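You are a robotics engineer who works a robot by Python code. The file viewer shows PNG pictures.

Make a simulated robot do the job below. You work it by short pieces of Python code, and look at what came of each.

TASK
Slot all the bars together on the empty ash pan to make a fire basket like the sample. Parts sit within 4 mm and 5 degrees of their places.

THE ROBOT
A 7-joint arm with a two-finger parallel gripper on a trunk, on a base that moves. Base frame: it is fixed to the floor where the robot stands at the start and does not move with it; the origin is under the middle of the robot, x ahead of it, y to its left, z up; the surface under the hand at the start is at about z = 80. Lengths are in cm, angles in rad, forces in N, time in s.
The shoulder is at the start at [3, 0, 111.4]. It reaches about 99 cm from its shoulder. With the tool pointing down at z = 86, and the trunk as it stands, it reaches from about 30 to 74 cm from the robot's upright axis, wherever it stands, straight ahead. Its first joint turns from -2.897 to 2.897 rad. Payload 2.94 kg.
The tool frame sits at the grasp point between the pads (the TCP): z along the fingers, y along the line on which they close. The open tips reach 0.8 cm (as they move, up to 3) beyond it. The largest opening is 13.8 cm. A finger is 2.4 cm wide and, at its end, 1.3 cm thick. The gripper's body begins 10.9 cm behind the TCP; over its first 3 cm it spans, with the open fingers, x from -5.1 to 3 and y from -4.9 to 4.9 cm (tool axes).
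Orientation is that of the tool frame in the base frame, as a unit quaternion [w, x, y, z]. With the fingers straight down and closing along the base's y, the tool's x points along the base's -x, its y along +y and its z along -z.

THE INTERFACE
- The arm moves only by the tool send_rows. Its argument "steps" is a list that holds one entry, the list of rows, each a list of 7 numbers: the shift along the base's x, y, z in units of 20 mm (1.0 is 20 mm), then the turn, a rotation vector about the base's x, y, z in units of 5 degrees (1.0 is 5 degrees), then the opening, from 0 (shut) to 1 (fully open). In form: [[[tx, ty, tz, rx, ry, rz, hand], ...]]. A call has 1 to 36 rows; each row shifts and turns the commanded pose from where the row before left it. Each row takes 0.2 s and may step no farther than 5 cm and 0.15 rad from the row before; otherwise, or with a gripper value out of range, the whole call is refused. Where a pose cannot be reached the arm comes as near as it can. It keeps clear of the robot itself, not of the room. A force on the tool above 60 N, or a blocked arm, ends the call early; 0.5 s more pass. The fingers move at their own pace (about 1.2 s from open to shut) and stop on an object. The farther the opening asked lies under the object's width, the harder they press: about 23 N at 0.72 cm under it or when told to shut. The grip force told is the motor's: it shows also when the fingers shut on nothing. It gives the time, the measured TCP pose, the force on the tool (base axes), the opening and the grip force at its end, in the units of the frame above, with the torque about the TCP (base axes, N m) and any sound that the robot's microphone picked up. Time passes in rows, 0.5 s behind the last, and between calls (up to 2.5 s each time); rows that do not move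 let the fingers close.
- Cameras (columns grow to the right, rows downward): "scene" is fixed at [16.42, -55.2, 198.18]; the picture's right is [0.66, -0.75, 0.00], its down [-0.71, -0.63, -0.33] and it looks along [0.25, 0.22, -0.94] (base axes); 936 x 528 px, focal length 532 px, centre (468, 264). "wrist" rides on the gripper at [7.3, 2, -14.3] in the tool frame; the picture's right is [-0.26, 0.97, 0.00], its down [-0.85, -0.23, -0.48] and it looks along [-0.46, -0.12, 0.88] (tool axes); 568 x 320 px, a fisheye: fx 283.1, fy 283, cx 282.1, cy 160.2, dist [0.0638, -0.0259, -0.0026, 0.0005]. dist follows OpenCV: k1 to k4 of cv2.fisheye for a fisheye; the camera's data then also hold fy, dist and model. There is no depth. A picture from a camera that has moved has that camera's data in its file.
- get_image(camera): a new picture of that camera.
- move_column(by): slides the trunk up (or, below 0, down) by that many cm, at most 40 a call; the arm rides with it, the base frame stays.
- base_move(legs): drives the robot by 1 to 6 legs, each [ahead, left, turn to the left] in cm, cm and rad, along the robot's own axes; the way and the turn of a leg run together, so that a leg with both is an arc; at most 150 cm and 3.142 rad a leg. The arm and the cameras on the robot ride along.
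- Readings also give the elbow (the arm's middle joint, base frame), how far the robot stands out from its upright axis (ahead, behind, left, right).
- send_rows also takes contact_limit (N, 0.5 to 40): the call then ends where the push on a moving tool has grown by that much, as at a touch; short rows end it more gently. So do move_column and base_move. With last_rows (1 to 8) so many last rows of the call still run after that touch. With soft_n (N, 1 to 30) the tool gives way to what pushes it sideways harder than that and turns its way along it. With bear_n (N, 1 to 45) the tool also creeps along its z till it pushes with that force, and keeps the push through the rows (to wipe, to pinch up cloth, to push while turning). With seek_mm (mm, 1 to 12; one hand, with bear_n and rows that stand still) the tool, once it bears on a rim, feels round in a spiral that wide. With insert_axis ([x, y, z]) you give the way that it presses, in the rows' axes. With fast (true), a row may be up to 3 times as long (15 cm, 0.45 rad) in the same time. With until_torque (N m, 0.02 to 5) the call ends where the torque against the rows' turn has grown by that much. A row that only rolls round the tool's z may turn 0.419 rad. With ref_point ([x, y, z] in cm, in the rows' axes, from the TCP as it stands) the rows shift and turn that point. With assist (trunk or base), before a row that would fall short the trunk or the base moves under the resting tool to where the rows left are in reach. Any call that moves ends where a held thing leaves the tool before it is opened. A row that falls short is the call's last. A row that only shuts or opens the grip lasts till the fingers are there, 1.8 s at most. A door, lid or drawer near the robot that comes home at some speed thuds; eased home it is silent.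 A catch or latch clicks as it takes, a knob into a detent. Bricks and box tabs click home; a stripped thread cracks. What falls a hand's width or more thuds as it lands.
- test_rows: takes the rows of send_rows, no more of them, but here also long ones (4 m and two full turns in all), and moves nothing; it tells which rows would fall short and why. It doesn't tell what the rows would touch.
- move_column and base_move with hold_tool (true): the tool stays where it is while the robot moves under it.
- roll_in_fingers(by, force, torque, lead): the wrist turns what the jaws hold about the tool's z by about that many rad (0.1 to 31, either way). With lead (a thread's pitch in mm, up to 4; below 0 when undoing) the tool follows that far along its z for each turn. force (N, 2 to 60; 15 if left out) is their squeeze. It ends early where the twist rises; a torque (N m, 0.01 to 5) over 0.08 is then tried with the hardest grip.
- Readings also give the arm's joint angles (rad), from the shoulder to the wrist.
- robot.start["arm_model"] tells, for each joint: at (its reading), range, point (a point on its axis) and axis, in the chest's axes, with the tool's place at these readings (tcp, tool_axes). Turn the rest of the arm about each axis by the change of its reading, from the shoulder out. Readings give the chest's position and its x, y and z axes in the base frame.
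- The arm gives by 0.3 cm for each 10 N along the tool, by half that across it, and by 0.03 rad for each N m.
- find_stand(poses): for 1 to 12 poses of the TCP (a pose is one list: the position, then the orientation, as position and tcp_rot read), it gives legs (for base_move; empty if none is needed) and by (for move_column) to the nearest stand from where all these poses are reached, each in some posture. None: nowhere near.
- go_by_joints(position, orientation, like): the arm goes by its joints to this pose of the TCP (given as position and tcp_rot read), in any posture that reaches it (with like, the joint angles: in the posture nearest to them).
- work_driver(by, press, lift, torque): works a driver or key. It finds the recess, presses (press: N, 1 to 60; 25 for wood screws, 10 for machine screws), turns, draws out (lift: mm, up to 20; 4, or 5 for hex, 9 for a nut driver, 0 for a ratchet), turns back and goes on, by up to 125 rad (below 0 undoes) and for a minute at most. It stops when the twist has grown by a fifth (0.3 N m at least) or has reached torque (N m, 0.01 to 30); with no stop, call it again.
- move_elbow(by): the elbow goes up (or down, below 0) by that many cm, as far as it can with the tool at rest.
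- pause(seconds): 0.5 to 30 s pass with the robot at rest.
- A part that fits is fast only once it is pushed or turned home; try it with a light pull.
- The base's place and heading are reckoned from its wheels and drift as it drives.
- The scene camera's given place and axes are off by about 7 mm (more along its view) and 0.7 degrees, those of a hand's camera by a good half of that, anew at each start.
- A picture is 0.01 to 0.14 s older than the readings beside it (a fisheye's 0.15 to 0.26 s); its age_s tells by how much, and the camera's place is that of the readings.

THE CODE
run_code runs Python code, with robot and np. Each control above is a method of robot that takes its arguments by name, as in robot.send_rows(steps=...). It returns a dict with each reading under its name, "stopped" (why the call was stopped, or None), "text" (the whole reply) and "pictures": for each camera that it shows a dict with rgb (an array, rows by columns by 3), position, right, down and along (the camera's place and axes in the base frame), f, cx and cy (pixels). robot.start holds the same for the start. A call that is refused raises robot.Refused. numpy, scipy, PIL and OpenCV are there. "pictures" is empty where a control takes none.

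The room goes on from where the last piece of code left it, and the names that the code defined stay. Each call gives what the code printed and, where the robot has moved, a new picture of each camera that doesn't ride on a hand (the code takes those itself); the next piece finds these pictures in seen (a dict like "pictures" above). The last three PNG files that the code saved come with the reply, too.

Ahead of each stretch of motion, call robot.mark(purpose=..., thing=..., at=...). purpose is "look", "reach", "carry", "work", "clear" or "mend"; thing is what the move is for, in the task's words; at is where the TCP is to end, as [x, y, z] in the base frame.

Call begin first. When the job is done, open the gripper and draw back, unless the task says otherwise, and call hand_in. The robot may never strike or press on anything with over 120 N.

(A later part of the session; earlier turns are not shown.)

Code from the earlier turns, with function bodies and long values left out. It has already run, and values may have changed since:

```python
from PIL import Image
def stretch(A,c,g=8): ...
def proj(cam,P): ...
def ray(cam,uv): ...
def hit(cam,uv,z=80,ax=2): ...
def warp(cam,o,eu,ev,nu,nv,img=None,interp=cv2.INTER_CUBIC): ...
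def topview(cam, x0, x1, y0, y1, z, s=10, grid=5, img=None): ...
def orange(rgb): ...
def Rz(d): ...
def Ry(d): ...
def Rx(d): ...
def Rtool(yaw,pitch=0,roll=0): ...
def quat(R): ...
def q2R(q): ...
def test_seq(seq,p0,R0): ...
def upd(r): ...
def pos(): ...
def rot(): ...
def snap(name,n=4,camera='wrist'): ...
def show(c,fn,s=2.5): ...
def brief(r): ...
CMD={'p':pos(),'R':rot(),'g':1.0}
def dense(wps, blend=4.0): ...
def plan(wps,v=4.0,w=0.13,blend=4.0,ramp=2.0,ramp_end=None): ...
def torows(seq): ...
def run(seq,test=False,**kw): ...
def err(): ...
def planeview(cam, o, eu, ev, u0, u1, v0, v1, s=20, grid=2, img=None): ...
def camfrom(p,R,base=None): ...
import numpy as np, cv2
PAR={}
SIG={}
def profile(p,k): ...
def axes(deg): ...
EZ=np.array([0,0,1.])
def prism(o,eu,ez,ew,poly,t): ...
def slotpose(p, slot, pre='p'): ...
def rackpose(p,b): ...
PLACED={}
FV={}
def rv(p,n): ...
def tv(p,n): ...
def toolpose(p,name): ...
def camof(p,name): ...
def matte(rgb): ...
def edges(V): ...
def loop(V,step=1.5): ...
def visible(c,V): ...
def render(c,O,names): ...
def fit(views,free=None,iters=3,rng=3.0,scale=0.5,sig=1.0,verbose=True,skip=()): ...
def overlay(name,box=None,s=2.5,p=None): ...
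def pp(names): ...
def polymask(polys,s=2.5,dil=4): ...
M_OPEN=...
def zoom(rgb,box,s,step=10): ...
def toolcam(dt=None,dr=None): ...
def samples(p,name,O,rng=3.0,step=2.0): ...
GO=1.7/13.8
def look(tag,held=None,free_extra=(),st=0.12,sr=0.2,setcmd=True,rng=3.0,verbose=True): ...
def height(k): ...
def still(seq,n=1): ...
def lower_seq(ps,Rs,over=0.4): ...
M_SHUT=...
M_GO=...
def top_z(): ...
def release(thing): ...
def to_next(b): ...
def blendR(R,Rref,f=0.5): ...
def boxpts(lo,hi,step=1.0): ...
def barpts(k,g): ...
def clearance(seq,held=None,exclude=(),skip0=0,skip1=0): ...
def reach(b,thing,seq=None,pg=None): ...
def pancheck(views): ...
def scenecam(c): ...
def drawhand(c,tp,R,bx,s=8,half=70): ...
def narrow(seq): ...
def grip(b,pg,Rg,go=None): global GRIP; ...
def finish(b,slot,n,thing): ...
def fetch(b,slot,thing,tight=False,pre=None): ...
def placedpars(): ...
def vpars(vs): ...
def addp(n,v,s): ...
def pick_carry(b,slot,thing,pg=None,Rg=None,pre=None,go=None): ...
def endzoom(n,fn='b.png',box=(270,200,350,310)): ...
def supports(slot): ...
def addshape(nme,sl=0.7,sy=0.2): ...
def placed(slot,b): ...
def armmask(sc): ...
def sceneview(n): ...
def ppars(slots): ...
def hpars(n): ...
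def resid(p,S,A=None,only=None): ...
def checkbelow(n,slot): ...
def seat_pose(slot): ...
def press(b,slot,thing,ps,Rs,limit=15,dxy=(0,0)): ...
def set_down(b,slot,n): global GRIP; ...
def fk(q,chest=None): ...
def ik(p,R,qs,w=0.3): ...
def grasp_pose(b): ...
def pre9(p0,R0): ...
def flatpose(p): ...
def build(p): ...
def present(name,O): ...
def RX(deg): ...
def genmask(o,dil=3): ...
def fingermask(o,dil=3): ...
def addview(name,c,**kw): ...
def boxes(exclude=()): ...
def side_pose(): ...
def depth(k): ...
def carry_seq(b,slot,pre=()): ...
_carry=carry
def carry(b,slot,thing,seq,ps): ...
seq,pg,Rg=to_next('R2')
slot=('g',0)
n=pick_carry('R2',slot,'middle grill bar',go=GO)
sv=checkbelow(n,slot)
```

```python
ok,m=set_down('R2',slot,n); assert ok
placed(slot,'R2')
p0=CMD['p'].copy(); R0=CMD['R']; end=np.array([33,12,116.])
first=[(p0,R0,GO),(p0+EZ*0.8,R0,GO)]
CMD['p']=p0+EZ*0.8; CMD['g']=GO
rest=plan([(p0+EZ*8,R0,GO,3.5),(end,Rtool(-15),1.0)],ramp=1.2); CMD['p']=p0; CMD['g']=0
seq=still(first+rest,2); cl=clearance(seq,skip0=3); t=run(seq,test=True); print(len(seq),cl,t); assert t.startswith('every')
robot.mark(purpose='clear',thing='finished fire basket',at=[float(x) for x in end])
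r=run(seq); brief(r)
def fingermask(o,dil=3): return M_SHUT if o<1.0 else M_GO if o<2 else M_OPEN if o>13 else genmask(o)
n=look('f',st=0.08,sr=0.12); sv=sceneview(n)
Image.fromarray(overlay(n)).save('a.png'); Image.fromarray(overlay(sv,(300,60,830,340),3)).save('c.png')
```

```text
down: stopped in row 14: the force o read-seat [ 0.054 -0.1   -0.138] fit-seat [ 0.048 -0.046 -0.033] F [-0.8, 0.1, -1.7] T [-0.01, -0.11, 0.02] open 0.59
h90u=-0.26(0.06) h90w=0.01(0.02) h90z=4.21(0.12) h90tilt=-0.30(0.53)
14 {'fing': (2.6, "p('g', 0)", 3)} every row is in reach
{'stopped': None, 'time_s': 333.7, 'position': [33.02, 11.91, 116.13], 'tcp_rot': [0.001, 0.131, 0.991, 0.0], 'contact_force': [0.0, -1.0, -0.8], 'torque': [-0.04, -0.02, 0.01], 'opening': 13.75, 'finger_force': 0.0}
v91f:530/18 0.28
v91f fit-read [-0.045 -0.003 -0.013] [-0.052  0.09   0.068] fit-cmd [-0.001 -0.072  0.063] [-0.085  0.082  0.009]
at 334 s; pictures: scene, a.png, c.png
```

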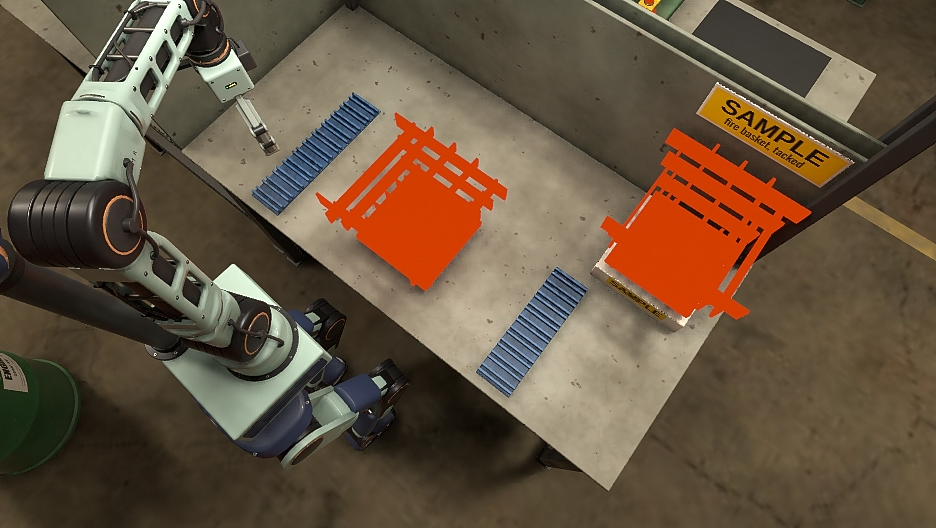

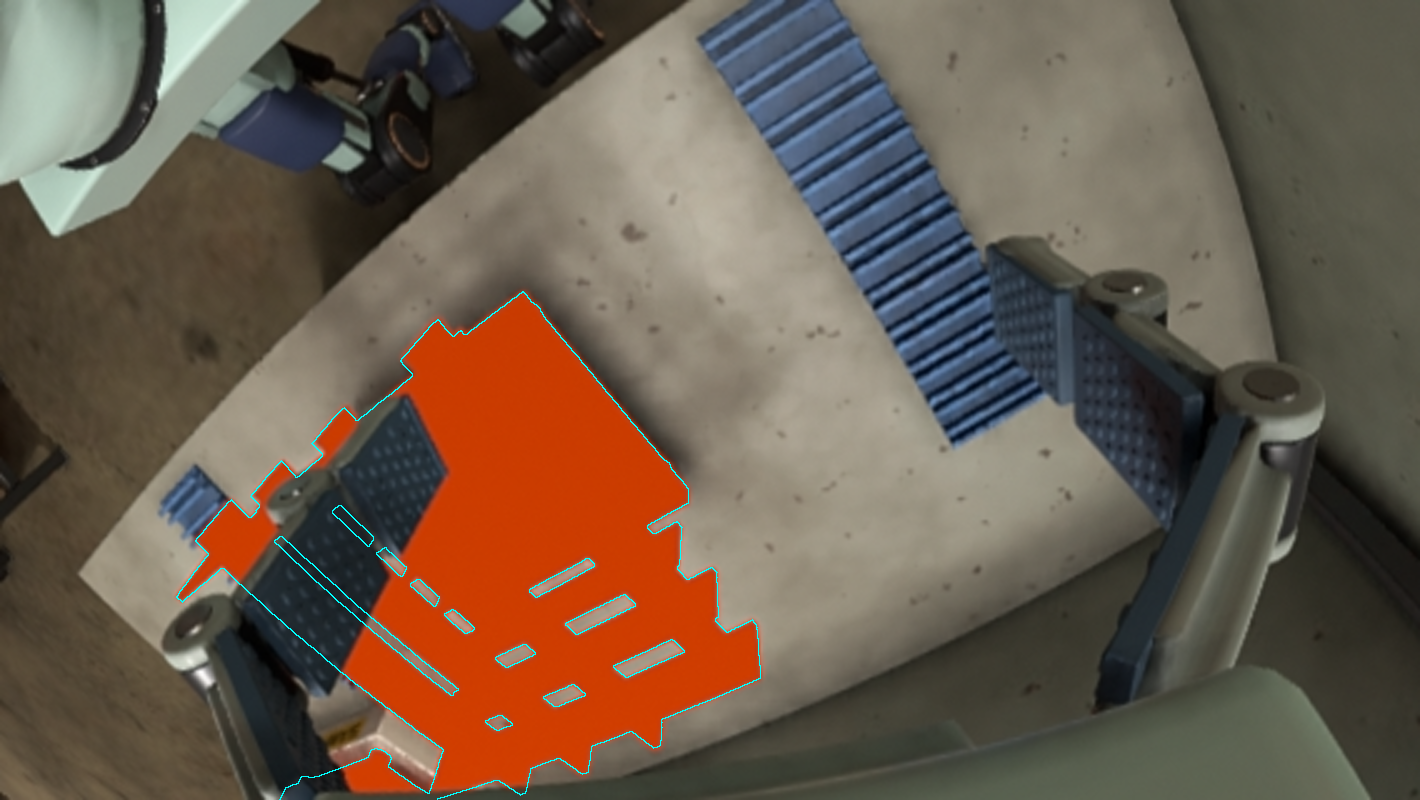

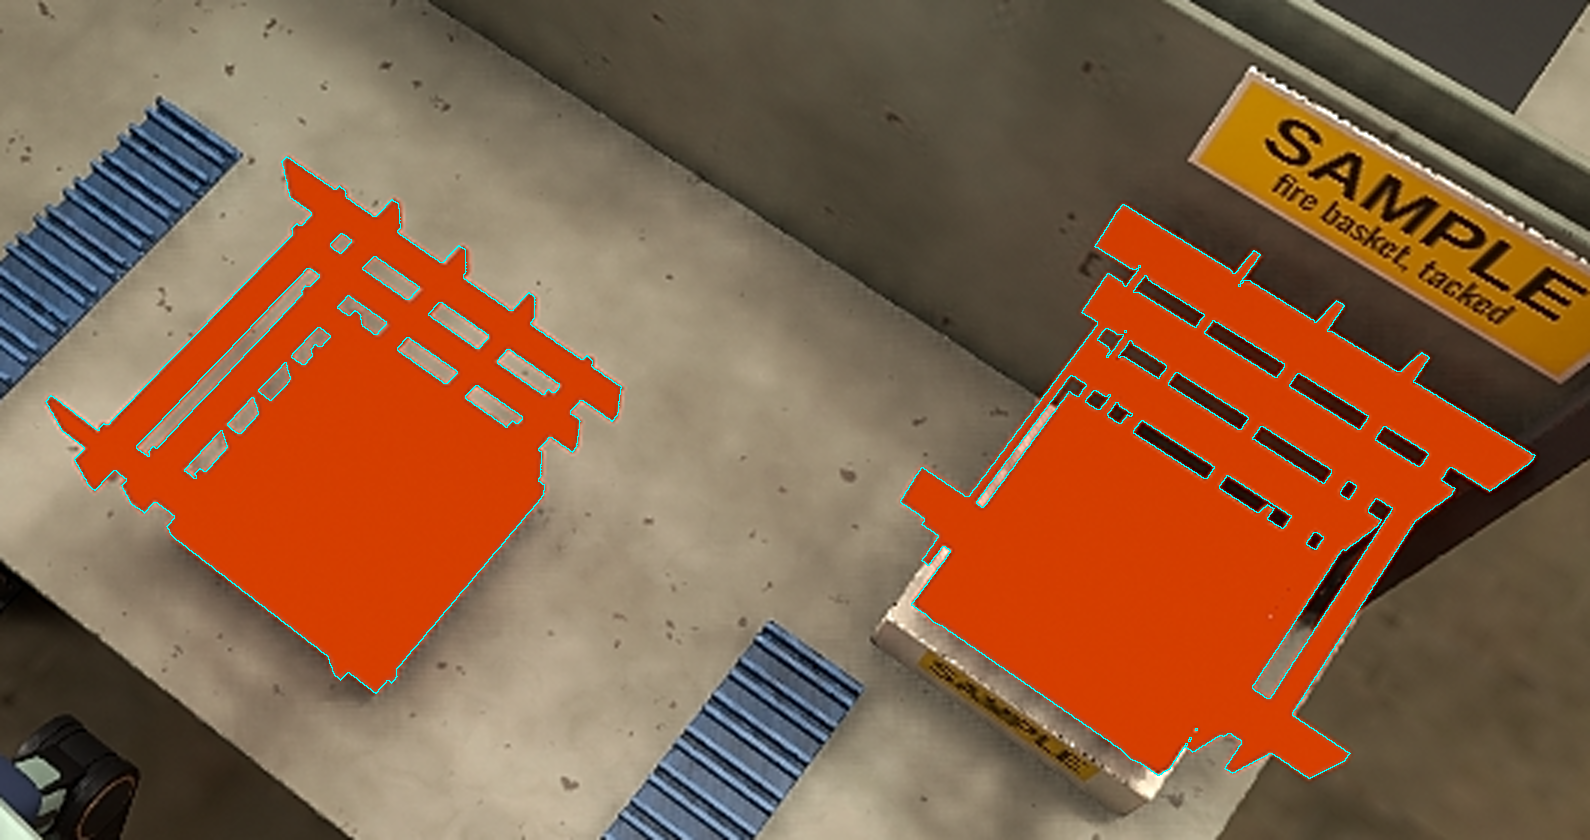

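```python
for k in ppars(list(PLACED)):
    SIG[k]=1.5 if k.endswith(('tilt','lean')) else 0.6 if k.endswith('yaw') else 0.4
vs=[n,sv,'v90p','v89h','v86p','v81h','v79g','v71h','v63h']
fr=ppars(list(PLACED))+['px','py','pyaw']+vpars([v for v in vs if not v.startswith('S')])
old={k:PAR[k] for k in('px','py','pyaw')}
FV['v79g']['flat']=True
fit(vs,list(dict.fromkeys(fr)),iters=2,rng=2.5,scale=0.4)
print('pan',{k:round(PAR[k]-old[k],3) for k in old}); print(len(PLACED),'placed')
for s in PLACED: pp(ppars([s]))
```

```text
v91f:536/9 0.19 Sv91f:1588/83 0.23 v90p:1290/35 0.12 v89h:1280/37 0.15 v86p:1145/30 0.15 v81h:1371/13 0.17 v79g:282/7 0.18 v71h:1136/35 0.13 v63h:1353/35 0.15
pan {'px': np.float64(-0.007), 'py': np.float64(-0.045), 'pyaw': np.float64(0.021)}
20 placed
p_1_-1u=0.02(0.05) p_1_-1w=0.04(0.07) p_1_-1z=-0.00(0.10) p_1_-1tilt=0.25(1.16) p_1_-1lean=0.05(1.35) p_1_-1yaw=0.16(0.32)
p_1_1u=0.01(0.04) p_1_1w=0.01(0.06) p_1_1z=0.02(0.07) p_1_1tilt=0.01(0.55) p_1_1lean=0.15(1.41) p_1_1yaw=0.40(0.33)
p_2_1u=0.03(0.04) p_2_1w=0.01(0.04) p_2_1z=0.03(0.08) p_2_1tilt=0.23(0.62) p_2_1lean=-0.00(0.76) p_2_1yaw=0.16(0.36)
p_2_-1u=0.02(0.03) p_2_-1w=0.03(0.02) p_2_-1z=-0.00(0.05) p_2_-1tilt=0.17(0.32) p_2_-1lean=-0.10(0.74) p_2_-1yaw=0.13(0.16)
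p_s_1u=0.10(0.05) p_s_1w=0.08(0.03) p_s_1z=-0.04(0.10) p_s_1tilt=0.28(0.68) p_s_1lean=-0.09(1.11) p_s_1yaw=0.02(0.26)
p_s_0u=-0.02(0.06) p_s_0w=-0.03(0.03) p_s_0z=-0.05(0.12) p_s_0tilt=0.12(0.76) p_s_0lean=0.16(1.09) p_s_0yaw=-0.03(0.20)
p_s_-1u=0.07(0.14) p_s_-1w=0.06(0.05) p_s_-1z=-0.07(0.18) p_s_-1tilt=0.06(1.18) p_s_-1lean=0.10(1.12) p_s_-1yaw=0.21(0.17)
p_3_-1u=0.07(0.04) p_3_-1w=-0.02(0.04) p_3_-1z=-0.00(0.10) p_3_-1tilt=0.00(0.67) p_3_-1lean=-0.46(0.40) p_3_-1yaw=0.08(0.27)
p_3_1u=-0.01(0.02) p_3_1w=-0.00(0.02) p_3_1z=0.01(0.03) p_3_1tilt=0.01(0.22) p_3_1lean=0.75(0.22) p_3_1yaw=0.10(0.15)
p_4_1u=-0.07(0.05) p_4_1w=0.05(0.02) p_4_1z=-0.00(0.03) p_4_1tilt=0.21(0.22) p_4_1lean=0.39(0.20) p_4_1yaw=-0.31(0.13)
p_4_-1u=-0.02(0.03) p_4_-1w=0.03(0.02) p_4_-1z=0.01(0.03) p_4_-1tilt=0.01(0.20) p_4_-1lean=-0.68(0.21) p_4_-1yaw=-0.21(0.11)
p_5_1u=0.05(0.02) p_5_1w=-0.00(0.02) p_5_1z=0.04(0.03) p_5_1tilt=-0.09(0.17) p_5_1lean=0.63(0.17) p_5_1yaw=0.02(0.13)
p_5_-1u=0.14(0.03) p_5_-1w=0.04(0.02) p_5_-1z=0.10(0.05) p_5_-1tilt=-0.53(0.33) p_5_-1lean=-0.48(0.19) p_5_-1yaw=0.19(0.14)
p_6_1u=0.05(0.03) p_6_1w=0.03(0.02) p_6_1z=0.01(0.03) p_6_1tilt=0.10(0.14) p_6_1lean=0.31(0.11) p_6_1yaw=-0.28(0.10)
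p_6_-1u=0.10(0.03) p_6_-1w=0.06(0.02) p_6_-1z=-0.00(0.03) p_6_-1tilt=0.24(0.17) p_6_-1lean=-0.63(0.12) p_6_-1yaw=-0.05(0.12)
p_7_1u=-0.03(0.02) p_7_1w=0.08(0.02) p_7_1z=0.02(0.02) p_7_1tilt=0.03(0.08) p_7_1lean=0.74(0.19) p_7_1yaw=0.09(0.10)
p_7_-1u=0.04(0.08) p_7_-1w=0.12(0.03) p_7_-1z=-0.01(0.08) p_7_-1tilt=0.23(0.47) p_7_-1lean=-0.26(0.26) p_7_-1yaw=0.13(0.12)
p_g_-1u=0.09(0.09) p_g_-1w=0.04(0.03) p_g_-1z=-0.01(0.05) p_g_-1tilt=-0.02(0.23) p_g_-1lean=-0.96(0.33) p_g_-1yaw=-0.22(0.14)
p_g_1u=0.15(0.04) p_g_1w=0.06(0.03) p_g_1z=-0.08(0.05) p_g_1tilt=0.25(0.28) p_g_1lean=0.34(0.46) p_g_1yaw=-0.20(0.15)
p_g_0u=0.13(0.05) p_g_0w=-0.09(0.09) p_g_0z=-0.06(0.10) p_g_0tilt=0.16(0.53) p_g_0lean=0.50(1.25) p_g_0yaw=-0.14(0.44)
at 334 s; pictures: none, as the robot has not moved
```

Request:
hand_in()

```text
Handed in.
```

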